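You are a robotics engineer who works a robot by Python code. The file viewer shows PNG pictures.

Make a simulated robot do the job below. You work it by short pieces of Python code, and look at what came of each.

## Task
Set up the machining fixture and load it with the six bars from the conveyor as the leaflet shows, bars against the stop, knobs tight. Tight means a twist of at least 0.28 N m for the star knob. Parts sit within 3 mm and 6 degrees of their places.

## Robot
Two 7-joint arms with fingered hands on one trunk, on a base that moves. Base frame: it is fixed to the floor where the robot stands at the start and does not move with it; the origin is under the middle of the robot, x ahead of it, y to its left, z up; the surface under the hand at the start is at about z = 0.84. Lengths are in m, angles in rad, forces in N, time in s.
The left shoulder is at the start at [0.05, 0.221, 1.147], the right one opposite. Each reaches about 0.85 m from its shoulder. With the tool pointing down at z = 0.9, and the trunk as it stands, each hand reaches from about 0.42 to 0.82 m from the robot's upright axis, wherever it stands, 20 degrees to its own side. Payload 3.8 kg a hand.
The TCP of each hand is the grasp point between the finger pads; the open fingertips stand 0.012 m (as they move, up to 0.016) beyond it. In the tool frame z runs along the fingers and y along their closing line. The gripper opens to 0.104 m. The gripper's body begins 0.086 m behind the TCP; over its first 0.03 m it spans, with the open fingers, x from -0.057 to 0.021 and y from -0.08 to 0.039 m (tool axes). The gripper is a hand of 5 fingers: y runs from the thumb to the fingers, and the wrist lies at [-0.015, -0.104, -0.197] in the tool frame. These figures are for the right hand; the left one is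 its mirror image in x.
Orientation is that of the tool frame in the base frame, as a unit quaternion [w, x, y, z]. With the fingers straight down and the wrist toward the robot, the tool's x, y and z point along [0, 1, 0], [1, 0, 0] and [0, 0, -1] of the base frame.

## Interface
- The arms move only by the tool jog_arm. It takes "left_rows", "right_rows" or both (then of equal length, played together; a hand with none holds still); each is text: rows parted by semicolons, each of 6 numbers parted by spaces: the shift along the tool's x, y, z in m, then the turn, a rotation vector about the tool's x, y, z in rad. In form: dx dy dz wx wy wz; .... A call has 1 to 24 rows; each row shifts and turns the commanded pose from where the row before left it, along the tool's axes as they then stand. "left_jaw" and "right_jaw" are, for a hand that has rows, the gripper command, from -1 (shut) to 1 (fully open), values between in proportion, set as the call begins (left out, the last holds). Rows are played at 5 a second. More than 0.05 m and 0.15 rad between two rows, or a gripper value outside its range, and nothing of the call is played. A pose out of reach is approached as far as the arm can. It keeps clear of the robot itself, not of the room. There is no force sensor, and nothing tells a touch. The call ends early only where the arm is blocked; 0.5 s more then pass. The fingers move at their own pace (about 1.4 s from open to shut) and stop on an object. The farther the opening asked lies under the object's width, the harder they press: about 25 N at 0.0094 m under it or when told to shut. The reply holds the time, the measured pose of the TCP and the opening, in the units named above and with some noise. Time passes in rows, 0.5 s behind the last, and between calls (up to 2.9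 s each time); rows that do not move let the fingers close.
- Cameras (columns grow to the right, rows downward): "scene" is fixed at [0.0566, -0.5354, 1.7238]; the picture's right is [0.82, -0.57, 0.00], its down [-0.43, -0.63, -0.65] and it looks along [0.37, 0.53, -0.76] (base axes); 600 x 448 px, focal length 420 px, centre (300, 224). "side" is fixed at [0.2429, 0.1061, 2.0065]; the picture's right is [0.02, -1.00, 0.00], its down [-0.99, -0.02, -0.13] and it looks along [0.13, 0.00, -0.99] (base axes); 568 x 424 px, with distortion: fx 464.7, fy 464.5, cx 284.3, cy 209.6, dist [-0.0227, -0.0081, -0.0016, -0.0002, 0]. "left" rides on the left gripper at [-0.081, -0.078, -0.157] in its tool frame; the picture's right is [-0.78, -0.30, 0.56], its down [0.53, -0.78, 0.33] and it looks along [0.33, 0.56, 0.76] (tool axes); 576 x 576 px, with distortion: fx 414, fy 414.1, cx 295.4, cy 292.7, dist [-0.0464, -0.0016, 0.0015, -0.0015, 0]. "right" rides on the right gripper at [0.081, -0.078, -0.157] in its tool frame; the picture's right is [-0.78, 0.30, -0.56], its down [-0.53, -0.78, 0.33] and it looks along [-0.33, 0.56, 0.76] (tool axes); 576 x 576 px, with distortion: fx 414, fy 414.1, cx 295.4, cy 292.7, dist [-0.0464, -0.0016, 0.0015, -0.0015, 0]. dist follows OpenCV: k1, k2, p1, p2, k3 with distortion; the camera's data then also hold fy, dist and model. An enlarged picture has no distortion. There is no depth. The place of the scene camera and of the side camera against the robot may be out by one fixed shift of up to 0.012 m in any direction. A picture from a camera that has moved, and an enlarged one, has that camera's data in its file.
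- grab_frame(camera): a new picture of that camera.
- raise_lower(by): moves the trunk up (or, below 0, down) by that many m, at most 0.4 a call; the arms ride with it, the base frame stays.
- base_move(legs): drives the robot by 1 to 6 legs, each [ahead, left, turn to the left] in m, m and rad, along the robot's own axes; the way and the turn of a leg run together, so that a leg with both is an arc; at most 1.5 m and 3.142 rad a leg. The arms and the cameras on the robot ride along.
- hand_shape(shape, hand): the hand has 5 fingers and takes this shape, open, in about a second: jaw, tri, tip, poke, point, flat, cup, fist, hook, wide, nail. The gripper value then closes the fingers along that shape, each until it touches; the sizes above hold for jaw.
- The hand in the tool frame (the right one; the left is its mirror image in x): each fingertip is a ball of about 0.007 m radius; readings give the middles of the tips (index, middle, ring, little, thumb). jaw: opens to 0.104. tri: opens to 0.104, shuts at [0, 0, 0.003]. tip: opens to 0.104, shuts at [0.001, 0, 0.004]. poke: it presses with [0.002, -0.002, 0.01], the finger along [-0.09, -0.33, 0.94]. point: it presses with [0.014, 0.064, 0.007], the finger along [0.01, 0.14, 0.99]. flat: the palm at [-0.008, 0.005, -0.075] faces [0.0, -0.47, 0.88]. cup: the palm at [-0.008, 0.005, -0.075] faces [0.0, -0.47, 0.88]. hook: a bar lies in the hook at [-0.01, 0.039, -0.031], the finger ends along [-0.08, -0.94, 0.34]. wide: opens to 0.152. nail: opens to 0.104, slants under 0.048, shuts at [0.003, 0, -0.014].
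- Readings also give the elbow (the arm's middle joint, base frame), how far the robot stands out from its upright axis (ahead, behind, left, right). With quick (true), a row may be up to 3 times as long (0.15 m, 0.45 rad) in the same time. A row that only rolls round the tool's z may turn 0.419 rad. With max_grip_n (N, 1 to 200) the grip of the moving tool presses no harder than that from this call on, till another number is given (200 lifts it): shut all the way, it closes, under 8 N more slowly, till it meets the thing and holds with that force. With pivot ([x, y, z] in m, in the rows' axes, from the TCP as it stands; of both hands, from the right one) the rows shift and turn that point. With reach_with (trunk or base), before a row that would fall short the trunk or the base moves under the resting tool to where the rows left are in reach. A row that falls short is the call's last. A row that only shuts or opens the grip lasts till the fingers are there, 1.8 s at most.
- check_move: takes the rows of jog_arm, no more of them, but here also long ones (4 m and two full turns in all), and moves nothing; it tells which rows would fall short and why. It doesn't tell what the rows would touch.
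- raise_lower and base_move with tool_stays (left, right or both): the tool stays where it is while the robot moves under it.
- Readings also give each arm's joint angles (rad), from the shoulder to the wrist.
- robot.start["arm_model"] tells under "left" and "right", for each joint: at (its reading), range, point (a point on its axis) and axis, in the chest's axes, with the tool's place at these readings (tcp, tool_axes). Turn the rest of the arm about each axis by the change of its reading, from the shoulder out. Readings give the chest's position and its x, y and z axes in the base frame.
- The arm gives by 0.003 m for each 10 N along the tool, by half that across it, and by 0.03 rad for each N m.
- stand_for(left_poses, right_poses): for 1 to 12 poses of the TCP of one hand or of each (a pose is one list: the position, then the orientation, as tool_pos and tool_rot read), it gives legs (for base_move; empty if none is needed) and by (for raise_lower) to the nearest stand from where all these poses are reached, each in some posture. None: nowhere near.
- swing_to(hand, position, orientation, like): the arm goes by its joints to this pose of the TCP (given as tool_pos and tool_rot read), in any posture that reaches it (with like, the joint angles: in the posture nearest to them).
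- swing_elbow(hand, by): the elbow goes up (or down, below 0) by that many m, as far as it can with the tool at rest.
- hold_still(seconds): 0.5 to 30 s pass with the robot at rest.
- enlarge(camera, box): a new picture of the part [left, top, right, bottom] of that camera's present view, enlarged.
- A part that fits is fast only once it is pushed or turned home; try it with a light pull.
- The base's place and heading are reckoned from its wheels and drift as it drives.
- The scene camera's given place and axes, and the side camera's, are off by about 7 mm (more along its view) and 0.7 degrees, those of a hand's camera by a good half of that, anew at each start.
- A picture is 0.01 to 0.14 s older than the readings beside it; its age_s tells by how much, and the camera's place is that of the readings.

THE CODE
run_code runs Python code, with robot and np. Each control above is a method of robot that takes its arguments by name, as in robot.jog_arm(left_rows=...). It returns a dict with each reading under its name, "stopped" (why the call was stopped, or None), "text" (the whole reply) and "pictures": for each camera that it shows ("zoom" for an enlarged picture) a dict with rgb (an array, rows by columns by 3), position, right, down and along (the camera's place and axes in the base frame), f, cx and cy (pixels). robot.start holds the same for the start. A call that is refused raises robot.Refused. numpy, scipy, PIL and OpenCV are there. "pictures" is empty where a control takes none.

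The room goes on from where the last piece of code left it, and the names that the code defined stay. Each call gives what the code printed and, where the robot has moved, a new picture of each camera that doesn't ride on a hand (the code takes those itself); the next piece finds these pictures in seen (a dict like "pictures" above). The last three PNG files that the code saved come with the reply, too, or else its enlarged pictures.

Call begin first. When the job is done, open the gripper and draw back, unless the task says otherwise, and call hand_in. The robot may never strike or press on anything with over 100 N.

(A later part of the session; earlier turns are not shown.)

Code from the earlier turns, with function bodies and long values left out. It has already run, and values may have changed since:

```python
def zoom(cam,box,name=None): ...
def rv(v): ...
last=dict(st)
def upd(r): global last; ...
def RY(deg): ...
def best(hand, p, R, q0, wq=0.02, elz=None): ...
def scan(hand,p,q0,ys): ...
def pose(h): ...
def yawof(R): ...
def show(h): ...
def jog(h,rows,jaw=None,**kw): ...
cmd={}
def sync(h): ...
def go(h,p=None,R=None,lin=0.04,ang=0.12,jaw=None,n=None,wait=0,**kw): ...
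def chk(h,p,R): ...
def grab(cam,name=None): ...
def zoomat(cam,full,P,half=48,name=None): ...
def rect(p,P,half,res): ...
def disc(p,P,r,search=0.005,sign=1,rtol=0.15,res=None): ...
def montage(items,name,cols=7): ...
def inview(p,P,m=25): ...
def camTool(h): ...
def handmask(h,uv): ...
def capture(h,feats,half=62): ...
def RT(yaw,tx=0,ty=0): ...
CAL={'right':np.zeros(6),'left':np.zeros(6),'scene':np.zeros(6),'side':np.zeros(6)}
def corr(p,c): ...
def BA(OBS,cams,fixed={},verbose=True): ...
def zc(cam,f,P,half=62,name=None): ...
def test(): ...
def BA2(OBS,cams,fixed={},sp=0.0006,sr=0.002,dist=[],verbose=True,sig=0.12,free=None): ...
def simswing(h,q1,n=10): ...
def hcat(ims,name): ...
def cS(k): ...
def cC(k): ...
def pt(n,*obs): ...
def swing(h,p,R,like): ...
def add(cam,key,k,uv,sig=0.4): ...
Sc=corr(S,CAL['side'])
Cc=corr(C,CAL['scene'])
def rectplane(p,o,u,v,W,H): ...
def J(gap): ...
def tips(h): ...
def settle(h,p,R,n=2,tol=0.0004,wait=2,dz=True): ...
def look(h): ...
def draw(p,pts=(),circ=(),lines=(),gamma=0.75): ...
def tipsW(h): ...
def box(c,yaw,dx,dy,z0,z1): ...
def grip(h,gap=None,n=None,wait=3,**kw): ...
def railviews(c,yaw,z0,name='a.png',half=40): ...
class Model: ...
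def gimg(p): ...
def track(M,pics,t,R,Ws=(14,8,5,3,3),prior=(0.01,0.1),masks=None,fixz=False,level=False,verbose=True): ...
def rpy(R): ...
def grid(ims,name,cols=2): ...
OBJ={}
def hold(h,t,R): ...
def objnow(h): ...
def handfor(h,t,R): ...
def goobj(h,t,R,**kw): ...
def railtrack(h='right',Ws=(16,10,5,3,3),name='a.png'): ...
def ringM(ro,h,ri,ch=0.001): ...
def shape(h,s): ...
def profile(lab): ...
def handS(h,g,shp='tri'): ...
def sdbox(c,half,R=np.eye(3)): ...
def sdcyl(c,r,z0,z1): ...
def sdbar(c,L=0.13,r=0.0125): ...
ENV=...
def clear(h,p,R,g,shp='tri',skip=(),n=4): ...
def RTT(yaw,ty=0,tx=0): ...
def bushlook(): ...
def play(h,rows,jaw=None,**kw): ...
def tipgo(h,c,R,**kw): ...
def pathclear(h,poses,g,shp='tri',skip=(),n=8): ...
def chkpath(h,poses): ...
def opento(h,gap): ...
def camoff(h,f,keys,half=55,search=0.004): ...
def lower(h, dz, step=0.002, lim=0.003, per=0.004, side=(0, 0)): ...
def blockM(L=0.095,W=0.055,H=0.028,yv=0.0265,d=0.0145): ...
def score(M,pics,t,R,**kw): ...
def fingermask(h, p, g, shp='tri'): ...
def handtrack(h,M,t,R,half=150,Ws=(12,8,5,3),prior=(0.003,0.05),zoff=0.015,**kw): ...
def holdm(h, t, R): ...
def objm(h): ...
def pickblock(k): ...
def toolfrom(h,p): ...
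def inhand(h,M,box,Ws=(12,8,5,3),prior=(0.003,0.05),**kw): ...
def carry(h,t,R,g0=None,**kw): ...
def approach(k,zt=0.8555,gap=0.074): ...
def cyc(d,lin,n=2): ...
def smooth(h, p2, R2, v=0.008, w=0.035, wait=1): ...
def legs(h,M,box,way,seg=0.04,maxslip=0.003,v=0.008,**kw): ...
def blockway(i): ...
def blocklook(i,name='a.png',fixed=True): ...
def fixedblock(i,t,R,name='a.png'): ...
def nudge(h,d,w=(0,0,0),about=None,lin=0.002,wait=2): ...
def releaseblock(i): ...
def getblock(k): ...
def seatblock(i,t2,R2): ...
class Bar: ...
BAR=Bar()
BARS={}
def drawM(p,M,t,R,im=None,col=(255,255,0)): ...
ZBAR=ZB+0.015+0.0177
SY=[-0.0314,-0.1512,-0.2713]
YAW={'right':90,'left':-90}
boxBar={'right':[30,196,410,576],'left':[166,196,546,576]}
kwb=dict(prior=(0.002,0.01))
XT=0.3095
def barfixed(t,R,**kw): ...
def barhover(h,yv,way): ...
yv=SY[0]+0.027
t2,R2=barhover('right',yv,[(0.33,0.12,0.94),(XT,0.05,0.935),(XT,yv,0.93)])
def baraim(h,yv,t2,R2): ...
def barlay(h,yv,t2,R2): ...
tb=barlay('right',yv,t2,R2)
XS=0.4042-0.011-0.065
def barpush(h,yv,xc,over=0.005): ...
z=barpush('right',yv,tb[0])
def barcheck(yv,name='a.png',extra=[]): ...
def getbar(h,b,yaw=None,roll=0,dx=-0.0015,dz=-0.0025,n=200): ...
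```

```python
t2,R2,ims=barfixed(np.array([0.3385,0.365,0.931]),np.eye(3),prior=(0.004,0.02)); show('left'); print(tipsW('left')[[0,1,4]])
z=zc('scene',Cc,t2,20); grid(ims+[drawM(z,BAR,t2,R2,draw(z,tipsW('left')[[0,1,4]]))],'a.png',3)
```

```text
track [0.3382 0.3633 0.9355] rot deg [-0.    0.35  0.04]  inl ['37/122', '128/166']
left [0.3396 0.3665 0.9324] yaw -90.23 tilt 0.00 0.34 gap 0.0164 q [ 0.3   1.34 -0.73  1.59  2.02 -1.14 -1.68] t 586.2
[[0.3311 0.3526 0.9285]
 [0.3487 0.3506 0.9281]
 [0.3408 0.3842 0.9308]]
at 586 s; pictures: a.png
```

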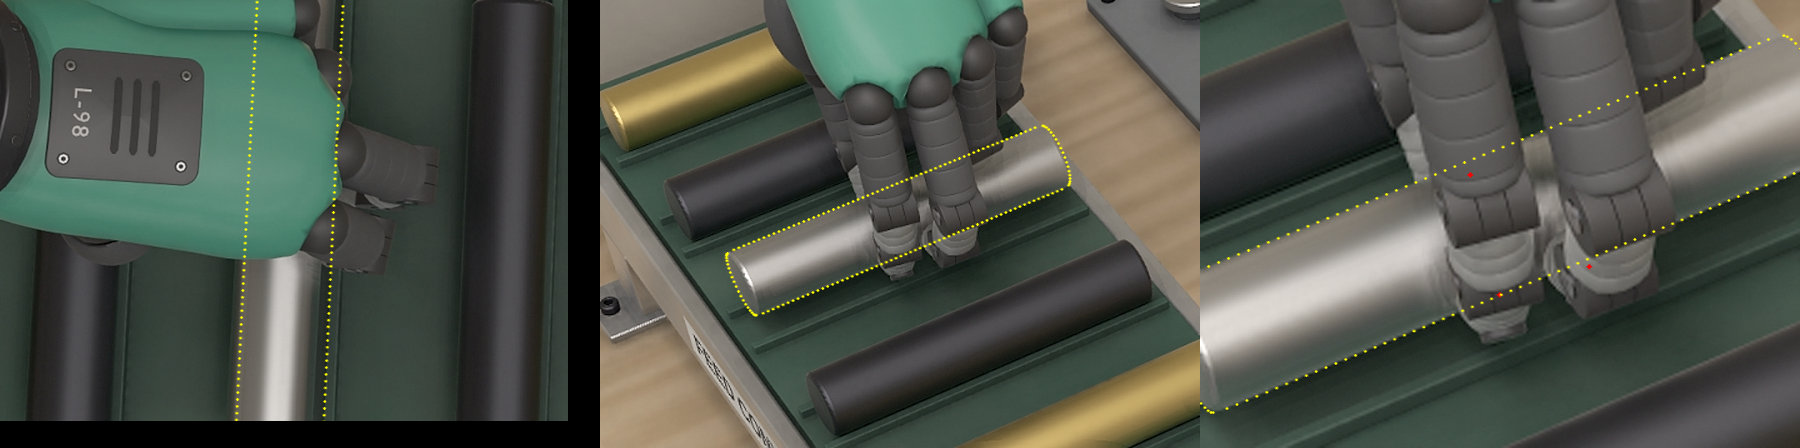

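```python
kwb=dict(prior=(np.array([0.002,0.00005,0.002]),0.005))
_inhand=inhand
def inhand(h,M,box,**kw):
    if M is BAR:
        tp=np.array(last[h+'_fingertips']); a,B=OBJ[h]; a=a.copy(); a[1]=((tp[0,1]+tp[1,1])/2+tp[4,1])/2+0.0003; OBJ[h]=(a,B)
    return _inhand(h,M,box,**kw)
OBJ['left']=(np.array([0.001,-0.001,0.001]),RY(-90).T)
t,R,z=inhand('left',BAR,boxBar['left'],**kwb)
def barfixed(t,R,extra=[],masks=None,**kw):
    pics=[zc('side',Sc,t,42),zc('scene',Cc,t,40)]
    t2,R2=track(BAR,pics+extra,t,R,Ws=(8,6,4,3),**{'prior':(0.002,0.02),**kw}); return t2,R2,[drawM(p,BAR,t2,R2) for p in pics]
yv=SY[0]-0.027
t2,R2=barhover('left',yv,[(0.336,0.365,0.962),(0.33,0.12,0.962),(XT,0.03,0.965),(XT,yv,0.965),(XT,yv,0.94)])
```

```text
track [0.3402 0.3668 0.931 ] rot deg [-0.07  0.23 -0.51]  inl ['49/77']
   in hand [ 1.74 -1.1   1.94] [-0.    0.11  0.22] gap 0.0164
   in hand [ 1.66 -1.04  1.5 ] [-0.   -0.34 -0.91] gap 0.0167
   in hand [ 1.76 -1.11  2.12] [-0.   -0.05  0.1 ] gap 0.0155
   in hand [ 1.77 -1.12  2.37] [-0.    0.21  0.6 ] gap 0.0154
   in hand [ 1.08 -1.46  1.49] [-0.    0.04  0.21] gap 0.0153
   in hand [ 2.3  -1.17  2.28] [ 0.   -0.07 -0.29] gap 0.0153
   in hand [-0.1  -1.18  2.23] [ 0.   -0.06 -0.07] gap 0.0153
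   in hand [ 0.3  -1.32  1.98] [0.   0.04 0.03] gap 0.0156
   in hand [ 0.3  -1.32  1.96] [ 0. -0. -0.] gap 0.0156
   in hand [ 0.94 -1.78  3.96] [-0.    0.35  1.03] gap 0.0157
   in hand [ 0.18 -1.65  1.77] [ 0.   -0.23 -0.43] gap 0.0158
   in hand [ 0.16 -1.65  1.84] [ 0.   -0.09 -0.12] gap 0.0158
track [ 0.31   -0.0587  0.9154] rot deg [-0.07  0.37 -0.27]  inl ['69/74']
   in hand [ 0.17 -1.65  1.89] [ 0.   -0.03 -0.02] gap 0.0158
track [ 0.3104 -0.0583  0.9159] rot deg [-0.07 -0.07  0.28]  inl ['104/166', '103/166']
left [ 0.3092 -0.0606  0.9159] yaw -89.77 tilt -0.00 0.34 gap 0.0158 q [ 0.55  0.48 -1.14  1.82  1.   -1.05 -0.53] t 609.0
thumb [ 0.3092 -0.0412  0.9124] V y -0.058399999999999994
at 609 s; pictures: scene, side, a.png
```

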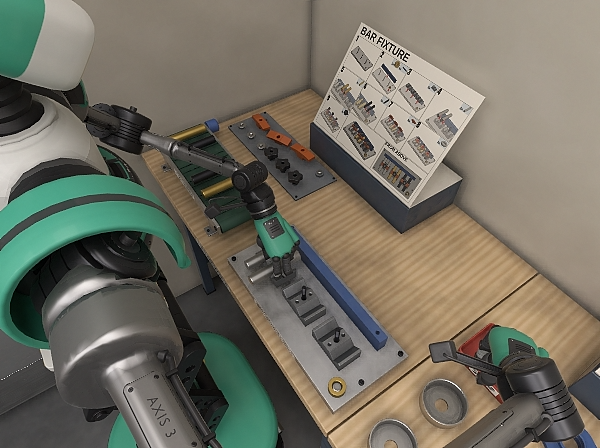

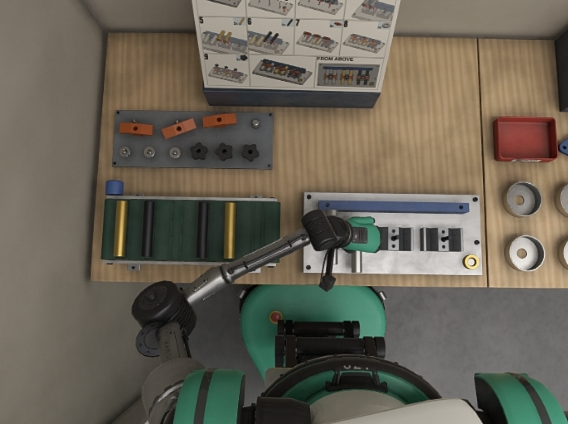

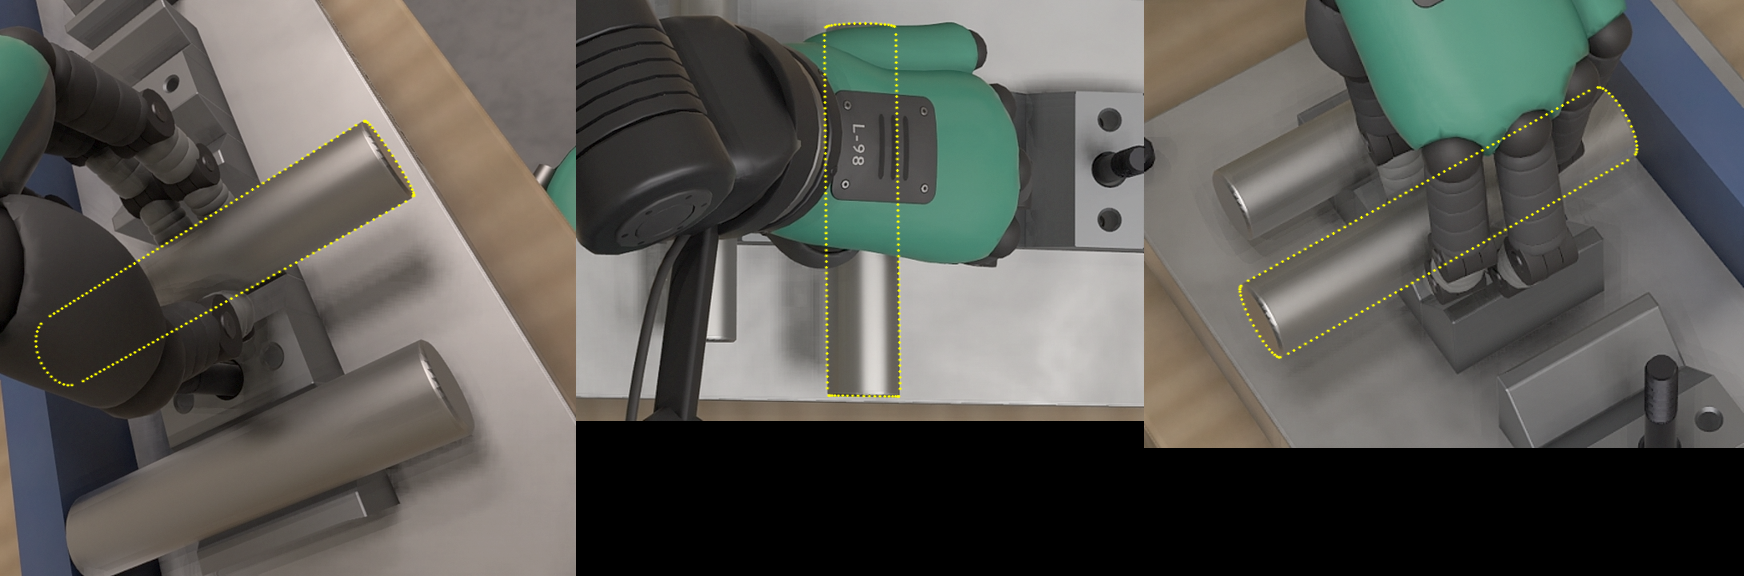

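```python
tb=barlay('left',yv,t2,R2)
assert abs(tb[2]-ZBAR)<0.002 and abs(tb[1]-yv)<0.002 and abs(tb[0]-0.31)<0.006
z=barpush('left',yv,tb[0])
go('left',(0.32,0.06,1.04),RY(-80)); go('left',(0.45,0.33,1.06),RY(-50),wait=1)
ENV['B1R']=sdbar(barcheck(yv,'b.png',extra=[draw(z)]))
```

```text
down 0.0080 z 0.9081 lag 0.0002 gap 0.0158 [ 0.3109 -0.0597]
  down 0.0089 z 0.9075 lag 0.0005 gap 0.0158 [ 0.3104 -0.0601]
  down 0.0020 z 0.9064 lag 0.0009 gap 0.0158 [ 0.3115 -0.0597]
  down 0.0040 z 0.9044 lag 0.0009 gap 0.0158 [ 0.3104 -0.0597]
  down 0.0060 z 0.9042 lag 0.0027 gap 0.0158 [ 0.3104 -0.0599]
track [ 0.3105 -0.0588  0.9012] rot deg [-0.25  0.34 -0.27]  inl ['61/77']
   in hand [ 0.12 -1.99  1.41] [-0.    0.06  0.03] gap 0.0158
left [ 0.3104 -0.0599  0.9042] yaw -89.89 tilt -0.23 0.23 gap 0.0158 q [ 0.54  0.47 -1.15  1.79  1.   -1.02 -0.56] t 613.8
left tri gap 0.0306 [[-0.0086, 0.0222, 0.0044], [0.0095, 0.0216, 0.0044], [0.0251, -0.0073, -0.0561], [0.0375, -0.0089, -0.0617], [-0.0002, -0.0239, 0.0031]]
left tri gap 0.0329 [[-0.0095, 0.0241, 0.0037], [0.0084, 0.0246, 0.0038], [0.0251, -0.0073, -0.0561], [0.0375, -0.0089, -0.0617], [-0.0002, -0.0239, 0.0031]]
track [ 0.3105 -0.0582  0.8951] rot deg [ 0.    0.   -0.26]  inl ['81/166', '114/166']
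every row is in reach (13.1, 'B1L')
left tri gap 0.0045 [[-0.0087, 0.0092, 0.0044], [0.0078, 0.0092, 0.0048], [0.0258, -0.0071, -0.0546], [0.0368, -0.0082, -0.0622], [-0.0003, -0.01, 0.0035]]
  x [ 0.2454 -0.0497  0.8974] middle tip [ 0.2537 -0.0586  0.8935]
  x 0.2450 lag 0.0024 middle tip [ 0.2533 -0.0599  0.8944] [0.0083, 0.0089, 0.0039]
  x 0.2494 lag 0.0000 middle tip [ 0.2577 -0.0601  0.8921] [0.0083, 0.0089, 0.0039]
  x 0.2496 lag 0.0018 middle tip [ 0.2579 -0.0593  0.8932] [0.0083, 0.0089, 0.0039]
  x 0.2511 lag 0.0023 middle tip [ 0.2596 -0.0592  0.8923] [0.0085, 0.0103, 0.0039]
track [ 0.3286 -0.0583  0.8949] rot deg [ 0.    0.   -0.28]  inl ['123/166', '135/166']
gap to rail mm -0.4
at 636 s; pictures: scene, side, a.png, b.png
```

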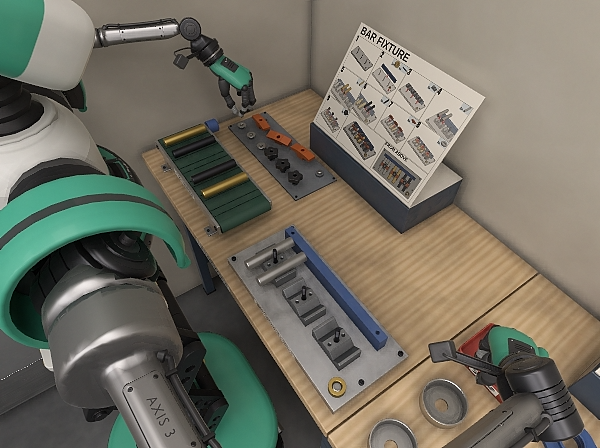

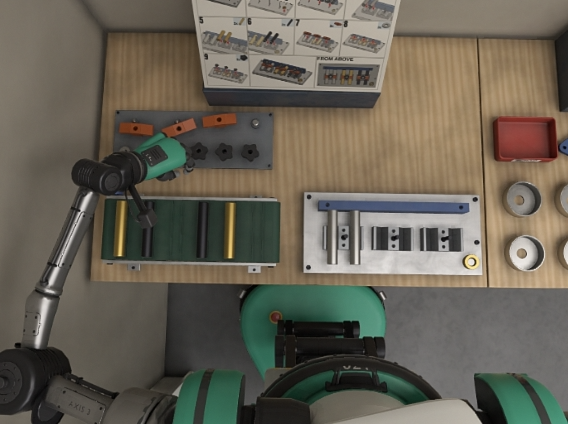

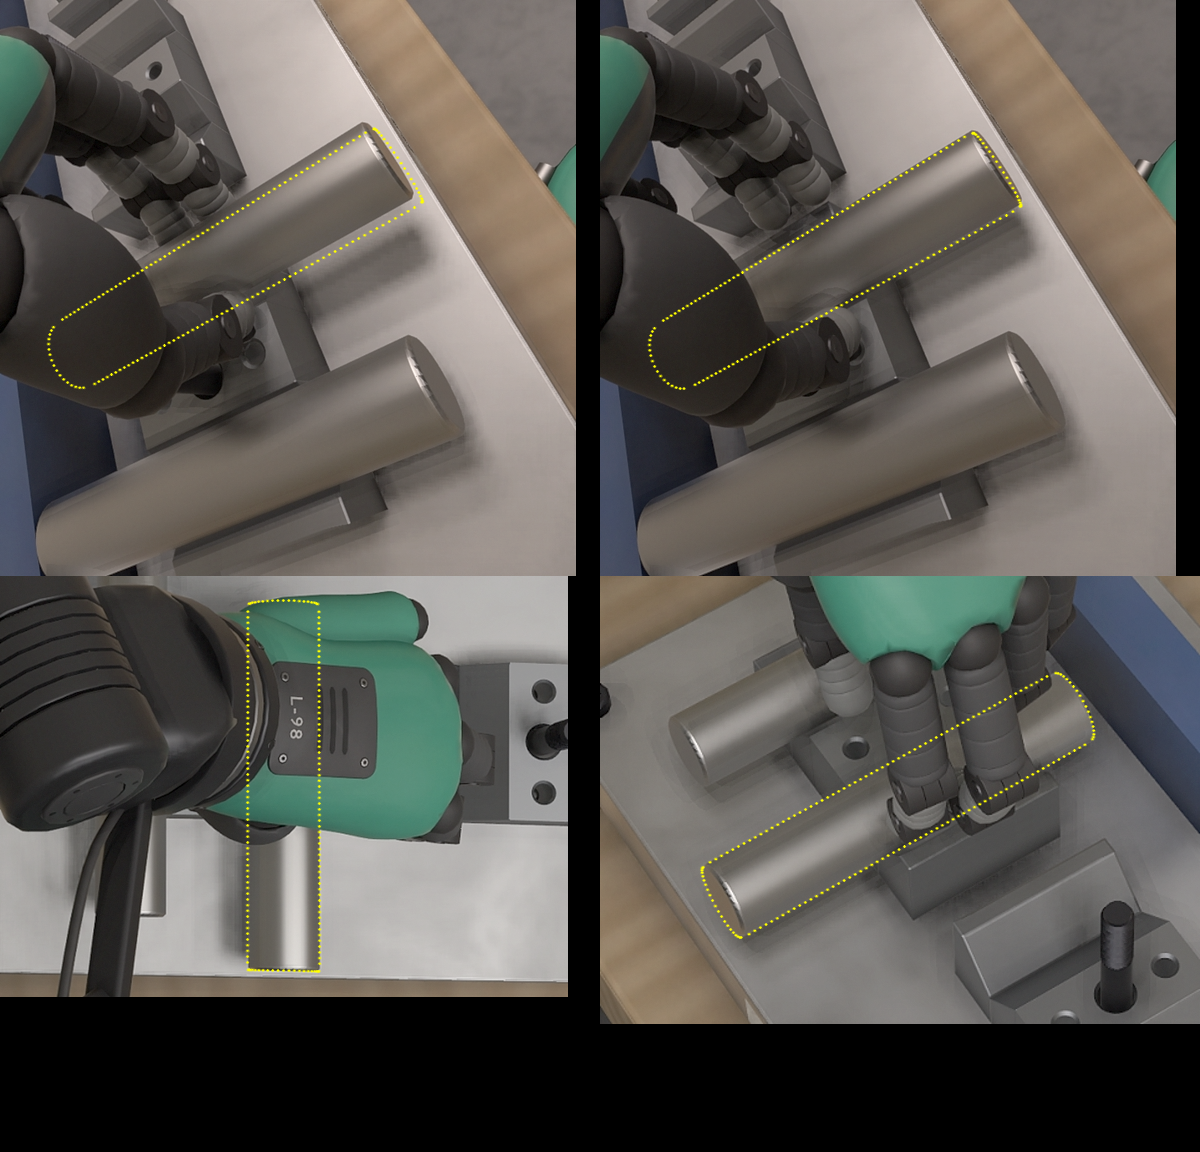

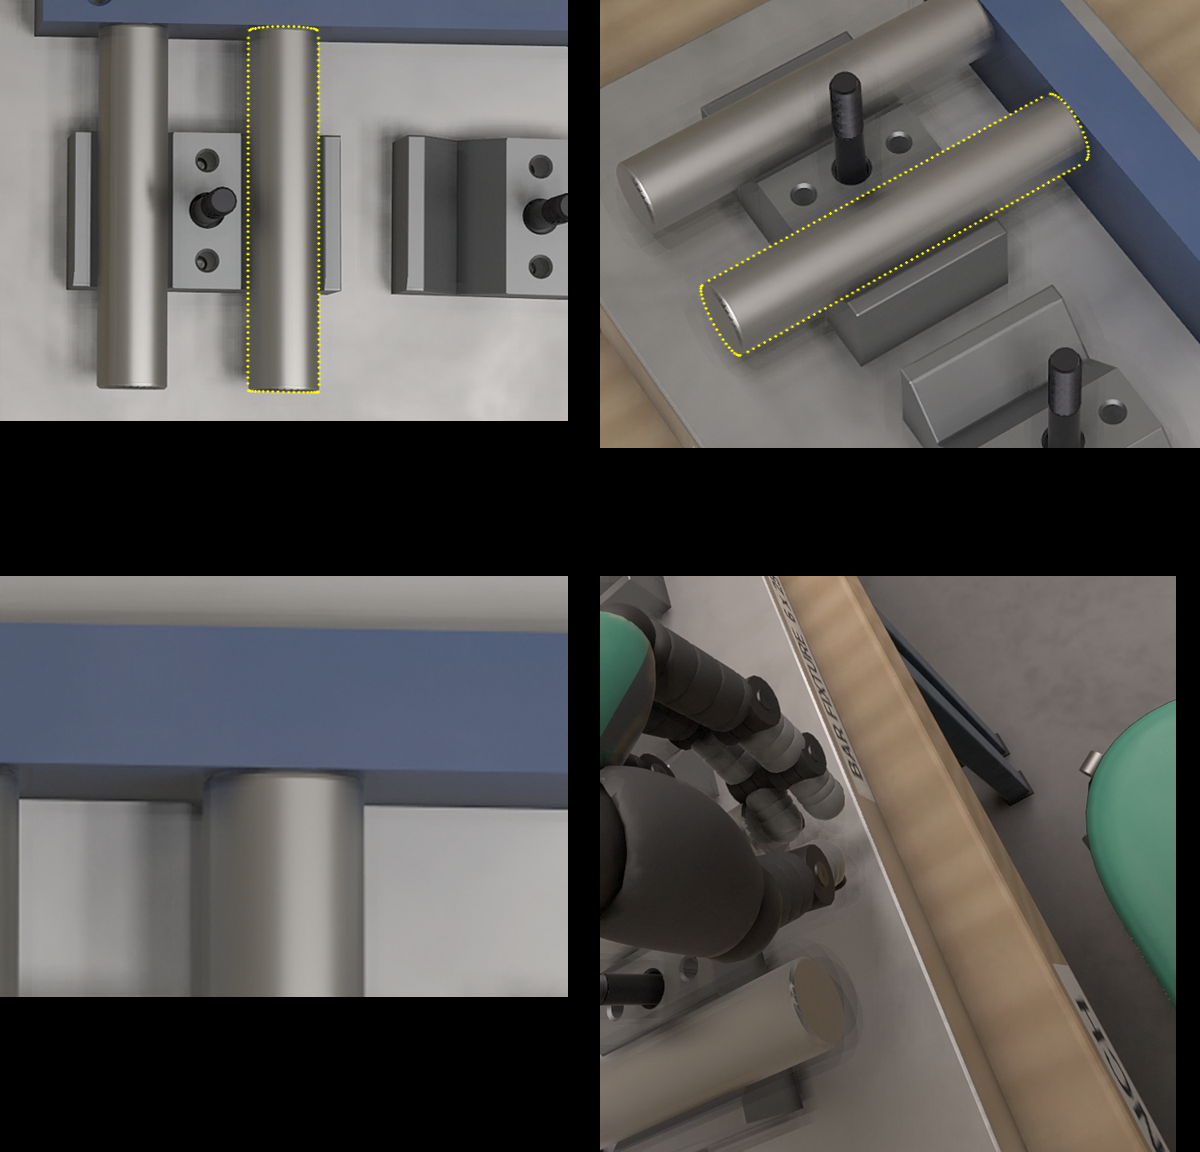

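```python
go('left',(0.53,0.36,1.06),RY(-55))
go('right',(0.42,-0.15,1.08),RY(60),jaw=J(0.039))
getbar('right',5)
assert OBJ['right'][0][2]<0.004
yv=SY[1]+0.027
t2,R2=barhover('right',yv,[(0.335,0.2377,0.945),(0.33,0.10,0.955),(XT,0.03,0.965),(XT,yv,0.965),(XT,yv,0.94)])
```

```text
track [0.338 0.237 0.923] rot deg [-0.   -0.   -0.04]  inl ['101/107']
seen off [-0.0005 -0.0007  0.    ]
right [0.3369 0.2384 0.9249] yaw 89.89 tilt -0.11 0.11 gap 0.0368 q [ 0.99 -0.06 -1.56  1.23  1.19 -0.81 -0.32] t 646.9
right tri gap 0.018 [[0.0089, 0.0162, 0.0046], [-0.01, 0.0172, 0.0036], [-0.0253, -0.0049, -0.0648], [-0.0367, -0.0061, -0.0704], [-0.0001, -0.0169, 0.0028]]
   in hand [-2.19  0.16  1.1 ] [ 0.   -0.   -0.32] gap 0.018
   in hand [-2.25  0.22  2.04] [-0.   -0.    0.26] gap 0.0179
track [0.3393 0.2388 0.9303] rot deg [-0.06  0.04 -0.01]  inl ['71/77']
   in hand [-2.26  0.21  2.11] [-0.   -0.07  0.09] gap 0.0179
right tri gap 0.0179 [[0.0089, 0.0162, 0.0046], [-0.01, 0.0172, 0.0036], [-0.025, -0.0043, -0.0657], [-0.0367, -0.0061, -0.0704], [-0.0001, -0.0169, 0.0028]]
   in hand [-2.23  0.21  2.02] [-0.   -0.05  0.03] gap 0.0179
   in hand [-1.94 -0.11  1.84] [-0.    0.13  0.48] gap 0.0179
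   in hand [-1.92 -0.03  2.23] [ 0.   -0.33 -0.47] gap 0.0178
   in hand [-1.97 -0.05  1.53] [ 0.   -0.15 -0.32] gap 0.0178
   in hand [-1.71  0.    1.84] [-0.    0.45  0.73] gap 0.0178
   in hand [-1.74  0.    2.3 ] [-0.    0.22  0.3 ] gap 0.0178
   in hand [-1.71 -0.01  1.56] [-0.    0.07 -0.26] gap 0.0178
   in hand [-2.18  0.11  2.51] [ 0.   -0.04  0.01] gap 0.0178
   in hand [-2.19  0.11  2.42] [0.   0.   0.06] gap 0.0178
   in hand [-2.22  0.09  2.66] [-0.    0.11 -0.  ] gap 0.0178
track [ 0.3088 -0.1243  0.9147] rot deg [-0.05  0.45 -0.53]  inl ['63/79']
   in hand [-2.22  0.1   2.67] [-0.    0.06  0.  ] gap 0.0178
track [ 0.3086 -0.1248  0.9155] rot deg [-0.04  1.48 -0.07]  inl ['89/166', '70/166']
right [ 0.3081 -0.1248  0.917 ] yaw 89.89 tilt -0.11 0.11 gap 0.0178 q [ 0.91  1.1  -1.54  2.    1.56 -0.71 -0.88] t 674.0
thumb [ 0.3088 -0.1417  0.9144] V y -0.1242
at 674 s; pictures: scene, side, a.png
```

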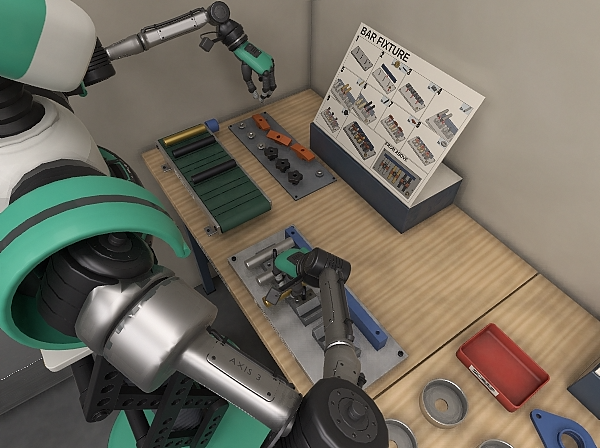

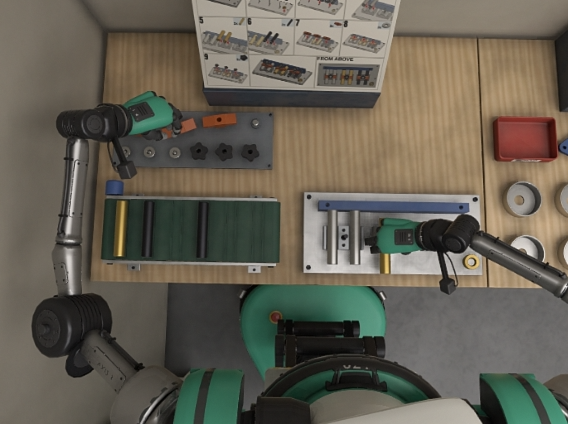

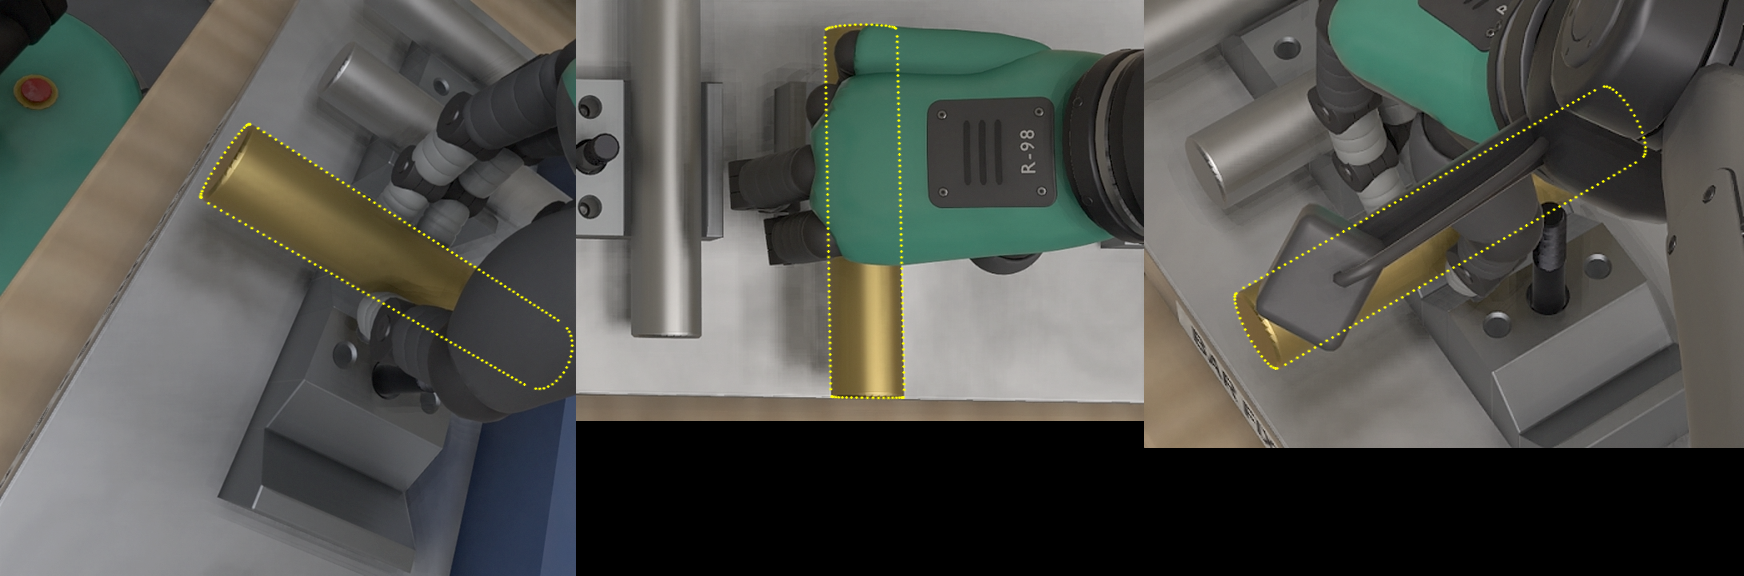

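```python
tb=barlay('right',yv,t2,R2)
assert abs(tb[2]-ZBAR)<0.002 and abs(tb[1]-yv)<0.002 and abs(tb[0]-0.31)<0.006
z=barpush('right',yv,tb[0])
go('right',(0.32,-0.20,1.02),RY(80)); go('right',(0.42,-0.50,1.08),RY(30),wait=1)
ENV['B2L']=sdbar(barcheck(yv,'a.png',extra=[draw(z)]))
```

```text
down 0.0080 z 0.9106 lag 0.0018 gap 0.0178 [ 0.3081 -0.1246]
  down 0.0098 z 0.9081 lag 0.0011 gap 0.0179 [ 0.3079 -0.1244]
  down 0.0020 z 0.9050 lag -0.0011 gap 0.0179 [ 0.3084 -0.1238]
  down 0.0040 z 0.9031 lag -0.0010 gap 0.0181 [ 0.3079 -0.1237]
  down 0.0060 z 0.9030 lag 0.0009 gap 0.0178 [ 0.3079 -0.1234]
track [ 0.3101 -0.1242  0.9029] rot deg [ 0.14  0.71 -0.65]  inl ['67/74']
   in hand [-1.73 -0.43  1.69] [-0.    0.2   0.09] gap 0.0178
right [ 0.3079 -0.1234  0.903 ] yaw 89.77 tilt 0.00 0.34 gap 0.0178 q [ 0.89  1.07 -1.54  1.96  1.57 -0.7  -0.91] t 678.8
right tri gap 0.0289 [[0.009, 0.0226, 0.0044], [-0.0076, 0.0222, 0.002], [-0.0246, -0.0074, -0.0554], [-0.0354, -0.0077, -0.0621], [-0.0002, -0.0239, 0.0044]]
right tri gap 0.0348 [[0.0092, 0.024, 0.0044], [-0.0086, 0.0242, 0.0034], [-0.0246, -0.0074, -0.0554], [-0.0354, -0.0077, -0.0621], [0.0005, -0.0246, 0.003]]
track [ 0.3089 -0.1238  0.895 ] rot deg [-0.   -0.   -0.91]  inl ['88/166', '99/166']
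every row is in reach (24.5, 'plate')
right tri gap 0.0024 [[0.0093, 0.0091, 0.0037], [-0.0089, 0.0092, 0.0036], [-0.0245, -0.0078, -0.0552], [-0.0354, -0.0077, -0.0621], [0.0001, -0.0097, 0.0035]]
  x [ 0.2454 -0.1329  0.898 ] middle tip [ 0.2543 -0.1237  0.8943]
  x 0.2474 lag 0.0000 middle tip [ 0.2551 -0.1237  0.893 ] [-0.0077, 0.01, 0.0049]
  x 0.2479 lag 0.0015 middle tip [ 0.2568 -0.1237  0.8924] [-0.0089, 0.0095, 0.0046]
  x 0.2507 lag 0.0007 middle tip [ 0.2596 -0.124   0.8929] [-0.0089, 0.0095, 0.0046]
  x 0.2511 lag 0.0023 middle tip [ 0.26   -0.1238  0.893 ] [-0.0089, 0.0095, 0.0046]
track [ 0.3286 -0.1241  0.8949] rot deg [ 0.    0.   -1.27]  inl ['137/166', '147/166']
gap to rail mm -0.4
at 701 s; pictures: scene, side, a.png
```

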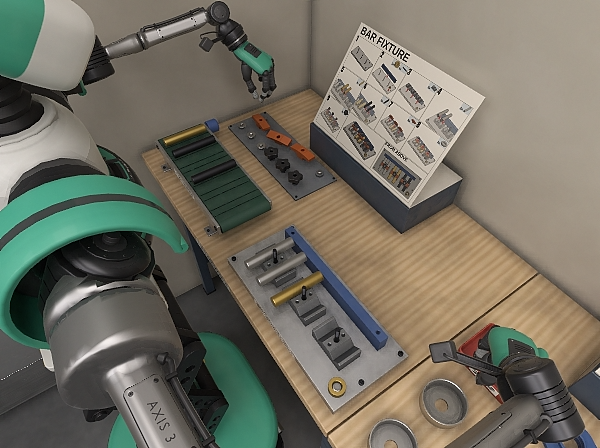

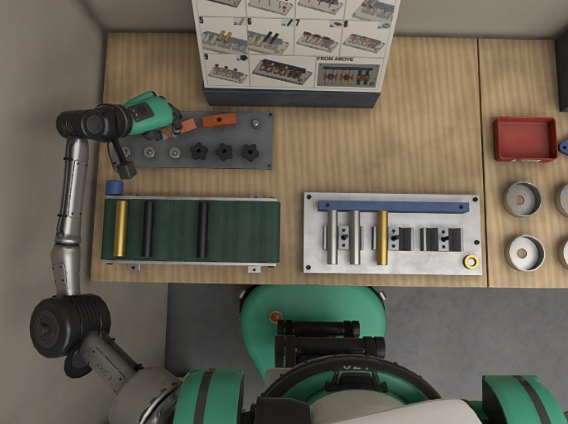

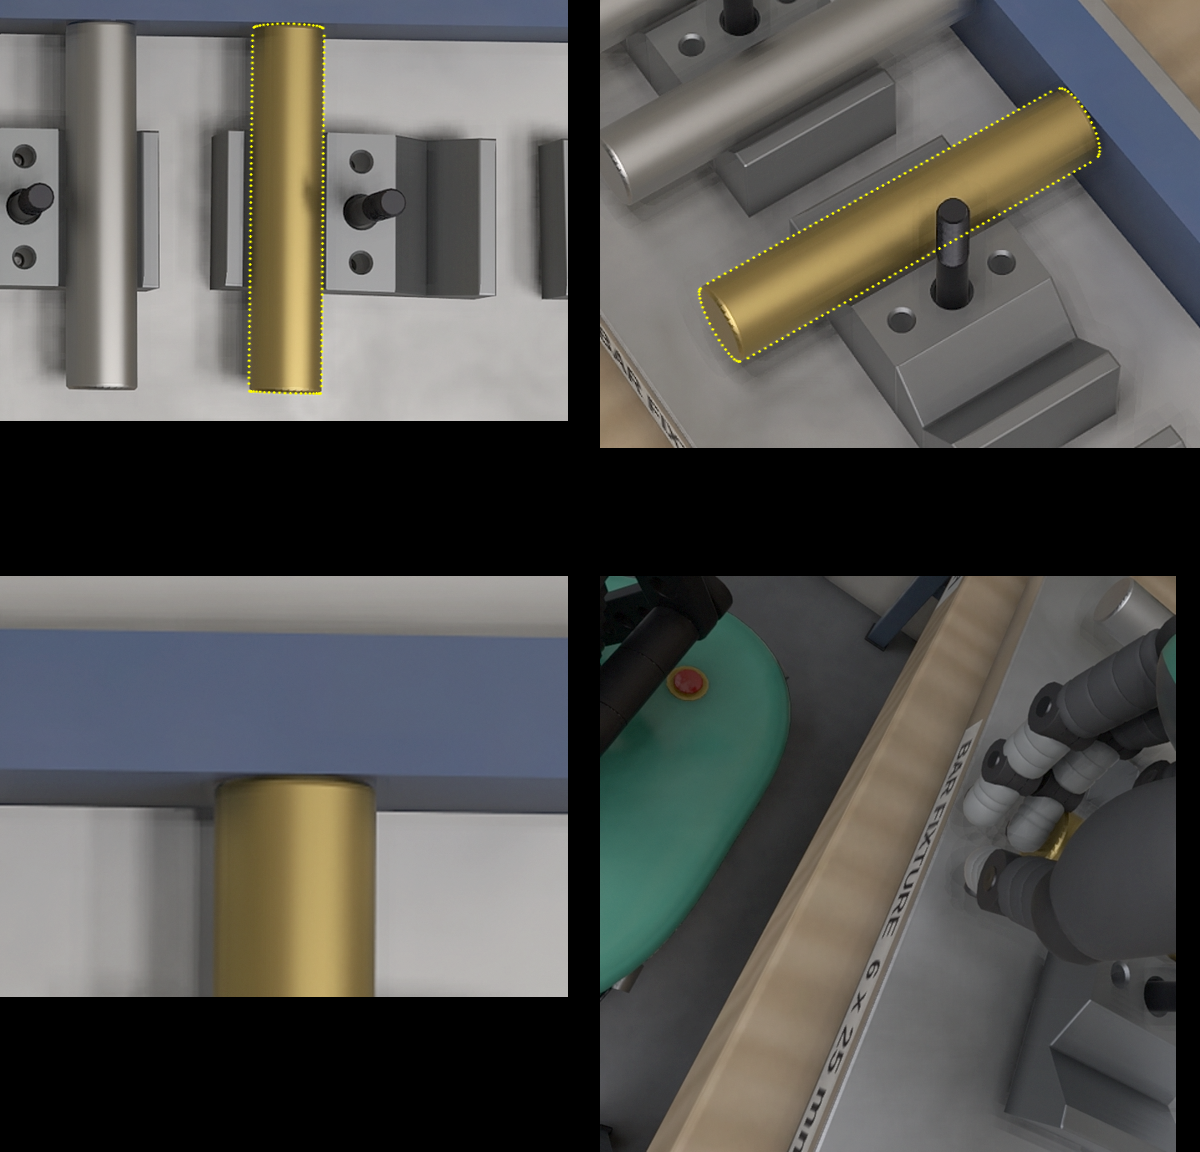

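```python
P=[(np.array([0.44,0.40,1.05]),RY(15)),(np.array([0.36,0.46,1.03]),RY(90)),(BARS[1]+[0,0,0.1],RY(90))]
print(chkpath('left',P),pathclear('left',[cmd['left']]+P,0.039))
go('left',*P[0],jaw=J(0.039)); go('left',*P[1]); show('left')
getbar('left',1,yaw=90,dx=0.0)
```

```text
every row is in reach (45.2, 'wall')
left [0.3599 0.4602 1.0296] yaw 90.11 tilt -0.23 -0.11 gap 0.0382 q [ 0.32  1.39 -0.59  2.04  0.75 -1.76  2.13] t 705.7
track [0.3398 0.4948 0.923 ] rot deg [ 0.    0.   -2.18]  inl ['54/115']
seen off [0.0012 0.0018 0.    ]
left [0.3409 0.4939 0.9245] yaw 90.11 tilt -0.11 -0.00 gap 0.0381 q [ 0.22  1.35 -0.74  1.86  0.62 -1.5   2.19] t 711.2
left tri gap 0.0183 [[-0.0096, 0.0169, 0.0041], [0.0082, 0.0165, 0.0038], [0.0244, -0.006, -0.0635], [0.0359, -0.0061, -0.0692], [0.0002, -0.0172, 0.0019]]
   in hand [ 1.61 -0.01  1.2 ] [0.   0.   0.46] gap 0.0183
   in hand [1.99 0.04 2.45] [ 0.   -0.25 -0.28] gap 0.0181
track [0.3368 0.4951 0.932 ] rot deg [ 0.09 -0.35 -0.32]  inl ['66/76']
   in hand [1.97 0.04 2.55] [ 0.   -0.11 -0.02] gap 0.0181
left tri gap 0.0181 [[-0.0096, 0.0169, 0.0041], [0.0082, 0.0165, 0.0038], [0.0246, -0.0056, -0.0653], [0.0371, -0.0065, -0.071], [0.0002, -0.0172, 0.0019]]
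at 718 s; pictures: scene, side, a.png
```

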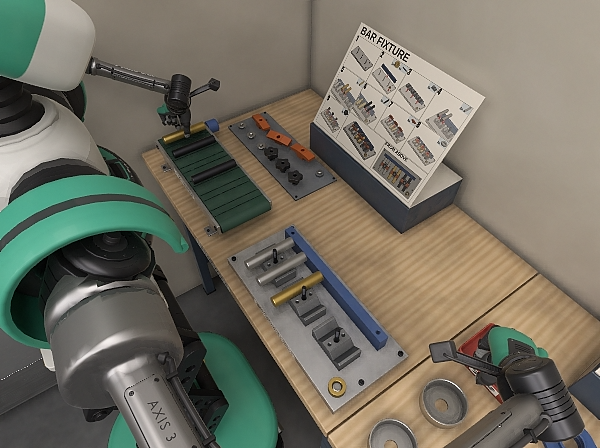

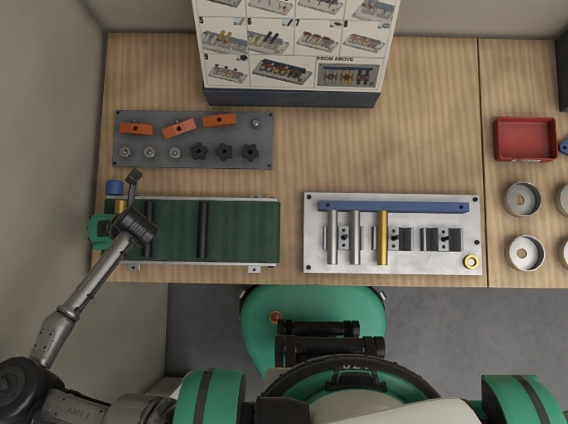

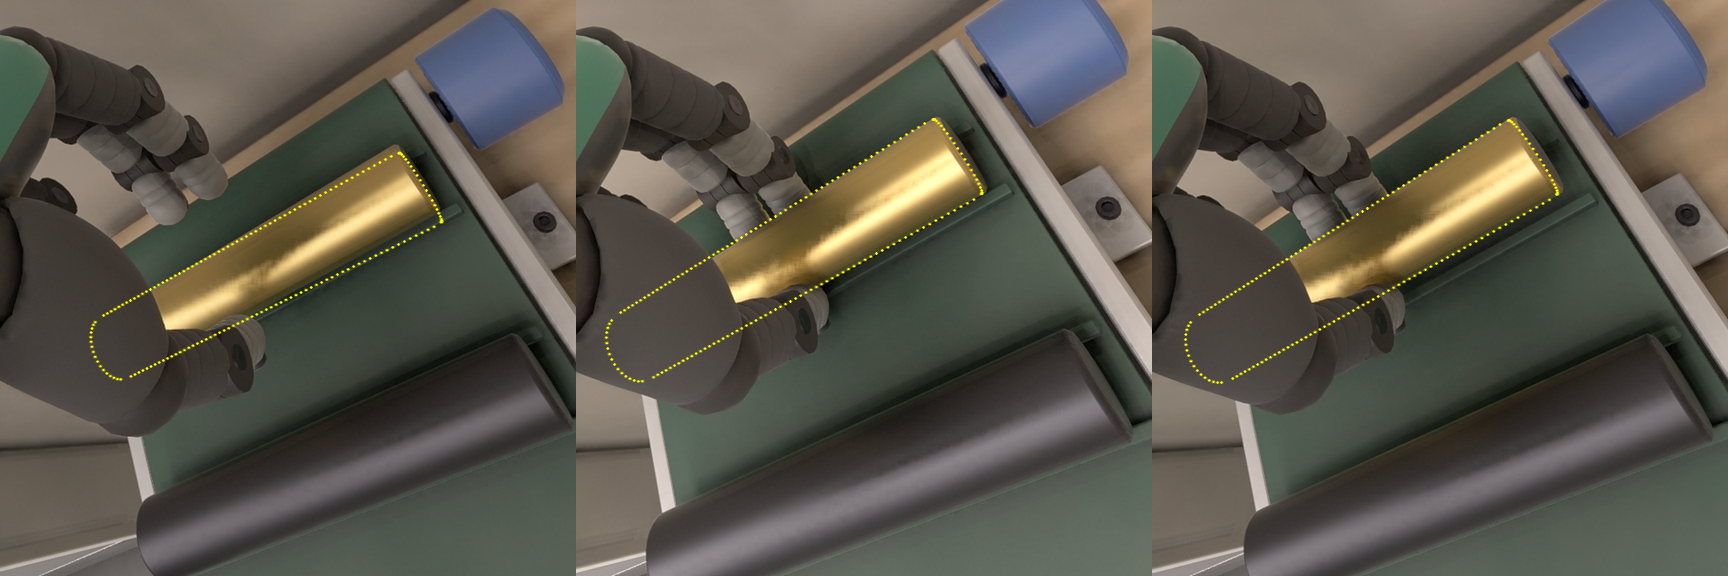

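```python
def shiftbar(b,slot):
    h='left'; p0=cmd[h][0].copy(); dy=BARS[slot][1]-BARS[b][1]; R_=cmd[h][1]
    assert chkpath(h,[(p0+[0,0,0.025],R_),(p0+[0,dy,0.025],R_),(p0+[0,dy,-0.01],R_)]).startswith('every')
    smooth(h,p0+[0,0,0.025],R_); inhand(h,BAR,boxBar[h],verbose=False,**kwb)
    smooth(h,p0+[0,dy/2,0.025],R_,wait=0); inhand(h,BAR,boxBar[h],verbose=False,**kwb)
    smooth(h,p0+[0,dy,0.025],R_); smooth(h,p0+[0,dy,0],R_); t,R,z=inhand(h,BAR,boxBar[h],**kwb); show(h)
    lower(h,0.010,step=0.002,per=0.005,lim=0.003); opento(h,0.038); z2=corr(zoom(h,boxBar[h]),CAL[h])
    go(h,cmd[h][0]+[0,0,0.04],lin=0.01); go(h,cmd[h][0]+[0.03,0,0.06]); return [drawM(z,BAR,t,R),draw(z2)]
ims=shiftbar(1,3)
P=[(np.array([0.44,0.34,1.05]),RY(0)),(np.array([0.40,0.34,1.04]),RY(-80))]; print(chkpath('left',P),pathclear('left',[cmd['left']]+P,0.039))
go('left',*P[0]); go('left',*P[1],wait=1)
t,R,im2=barfixed(BARS[3].copy(),np.eye(3),level=True,fixz=True); grid(ims+im2,'a.png')
```

```text
in hand [0.99 0.21 3.05] [ 0.01 -0.31 -0.81] gap 0.0181
   in hand [-0.55 -0.3   2.64] [-0.    0.01  0.08] gap 0.0181
track [0.3394 0.3676 0.9288] rot deg [ 0.12 -0.74  0.39]  inl ['71/78']
   in hand [-0.51 -0.29  2.96] [ 0.   -0.01 -0.01] gap 0.0181
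left [0.34   0.3669 0.9327] yaw 90.11 tilt -0.23 0.11 gap 0.0181 q [ 0.3   1.08 -0.79  2.02  0.48 -1.86  2.31] t 725.7
  down 0.0050 z 0.9290 lag 0.0013 gap 0.0181 [0.3411 0.3658]
  down 0.0100 z 0.9255 lag 0.0028 gap 0.0181 [0.3412 0.3665]
left tri gap 0.0368 [[-0.0081, 0.0257, 0.0038], [0.0083, 0.0257, 0.0037], [0.0248, -0.0073, -0.0554], [0.0378, -0.0073, -0.062], [0.0001, -0.0269, 0.0035]]
every row is in reach (83.4, 'bar2')
track [0.3398 0.3654 0.923 ] rot deg [ 0.   -0.    0.44]  inl ['157/166', '155/166']
at 738 s; pictures: scene, side, a.png
```

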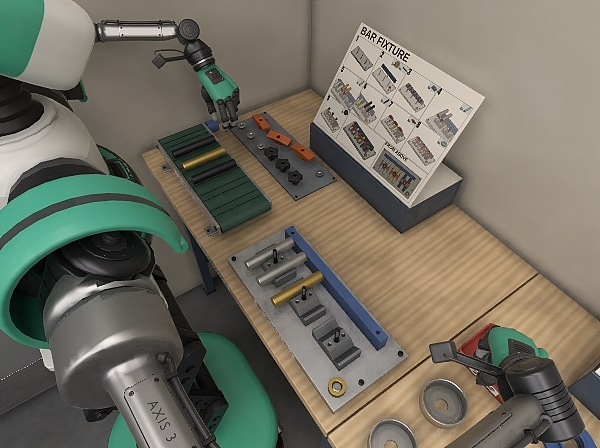

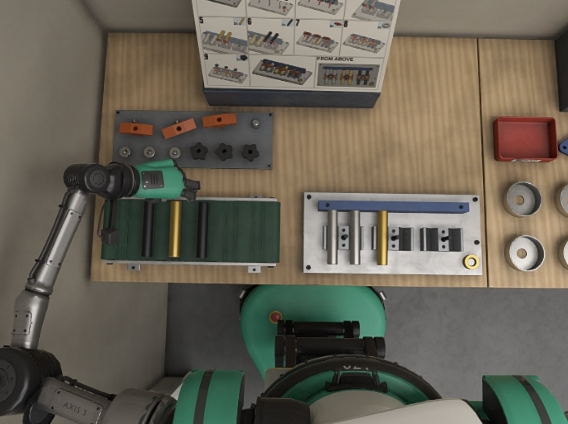

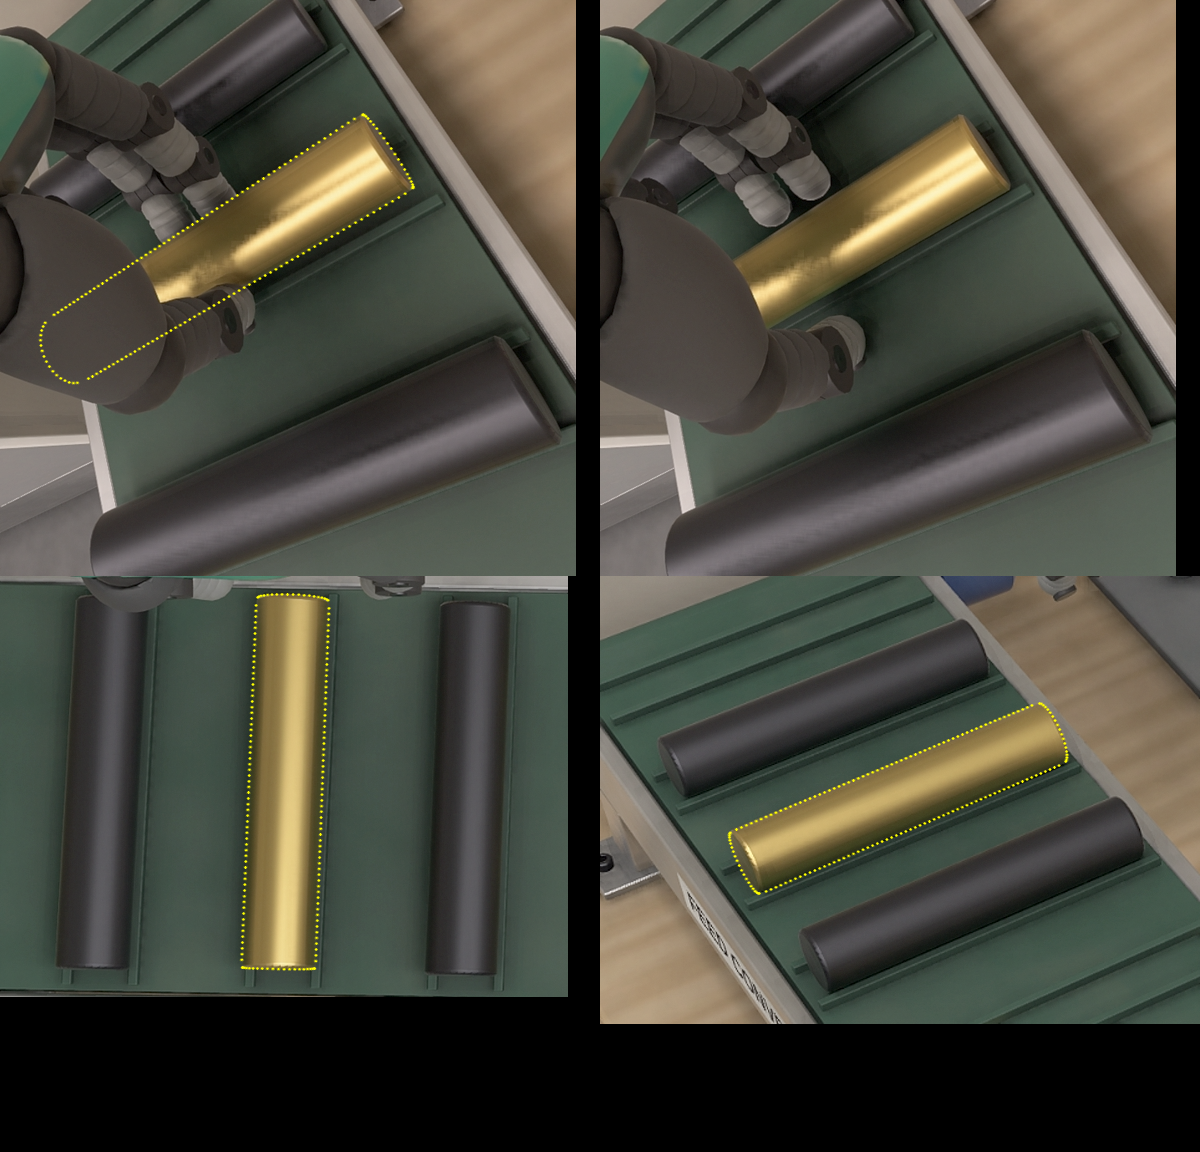

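```python
BARS[7]=t.copy()
getbar('left',7,dz=-0.003)
assert OBJ['left'][0][2]<0.004
yv=SY[1]-0.027
t2,R2=barhover('left',yv,[(0.336,0.365,0.962),(0.33,0.12,0.962),(XT,0.03,0.965),(XT,yv,0.965),(XT,yv,0.94)])
```

```text
track [0.3404 0.3659 0.923 ] rot deg [ 0.   -0.    0.58]  inl ['81/110']
seen off [0.0006 0.0006 0.    ]
left [0.3389 0.3662 0.9232] yaw -89.89 tilt 0.34 -0.11 gap 0.0377 q [ 0.44  1.35 -0.92  1.59  2.07 -1.08 -1.71] t 743.3
left tri gap 0.0156 [[-0.0086, 0.0143, 0.0046], [0.0079, 0.0166, 0.0036], [0.0253, -0.005, -0.065], [0.0367, -0.0051, -0.0703], [0.0, -0.0175, 0.0026]]
   in hand [ 2.47 -0.77 -0.2 ] [0.   0.   0.64] gap 0.0156
   in hand [ 2.5  -1.17  0.89] [-0.    0.06  0.11] gap 0.0154
track [0.3408 0.3665 0.931 ] rot deg [-0.13  0.17  0.03]  inl ['51/76']
   in hand [ 1.48 -1.61 -1.06] [ 0.   -0.13 -0.79] gap 0.0154
left tri gap 0.0154 [[-0.0086, 0.0143, 0.0046], [0.0071, 0.0148, 0.0035], [0.0253, -0.0039, -0.0655], [0.0367, -0.0051, -0.0703], [-0.001, -0.0184, 0.0032]]
   in hand [ 1.41 -1.61 -1.08] [ 0.    0.06 -0.38] gap 0.0155
   in hand [ 0.29 -1.06  0.41] [-0.    0.41  1.01] gap 0.0153
   in hand [ 0.89 -1.25  0.68] [-0.    0.19  0.37] gap 0.0138
   in hand [ 0.44 -1.73 -3.18] [-0.    0.01 -0.02] gap 0.0142
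   in hand [-0.45 -1.07  1.2 ] [ 0.   -0.46 -0.61] gap 0.0142
   in hand [ 0.65 -0.98 -2.87] [ 0.   -0.44 -0.83] gap 0.0155
   in hand [ 1.49 -1.07  0.64] [ 0.   -0.04 -0.34] gap 0.0144
   in hand [ 2.14 -1.46  4.7 ] [-0.    0.15  0.49] gap 0.0149
Traceback (most recent call last):
  File "code105", line 6, in <module>
    t2,R2=barhover('left',yv,[(0.336,0.365,0.962),(0.33,0.12,0.962),(XT,0.03,0.965),(XT,yv,0.965),(XT,yv,0.94)])
          ~~~~~~~~^^^^^^^^^^^^^^^^^^^^^^^^^^^^^^^^^^^^^^^^^^^^^^^^^^^^^^^^^^^^^^^^^^^^^^^^^^^^^^^^^^^^^^^^^^^^^^
  File "code94", line 14, in barhover
    if np.linalg.norm(OBJ[h][0]-a0)>0.004: hcat([drawM(z,BAR,t,R)],'a.png'); raise RuntimeError('slipping')
                                                                             ^^^^^^^^^^^^^^^^^^^^^^^^^^^^^^
RuntimeError: slipping
at 768 s; pictures: scene, side, a.png
```

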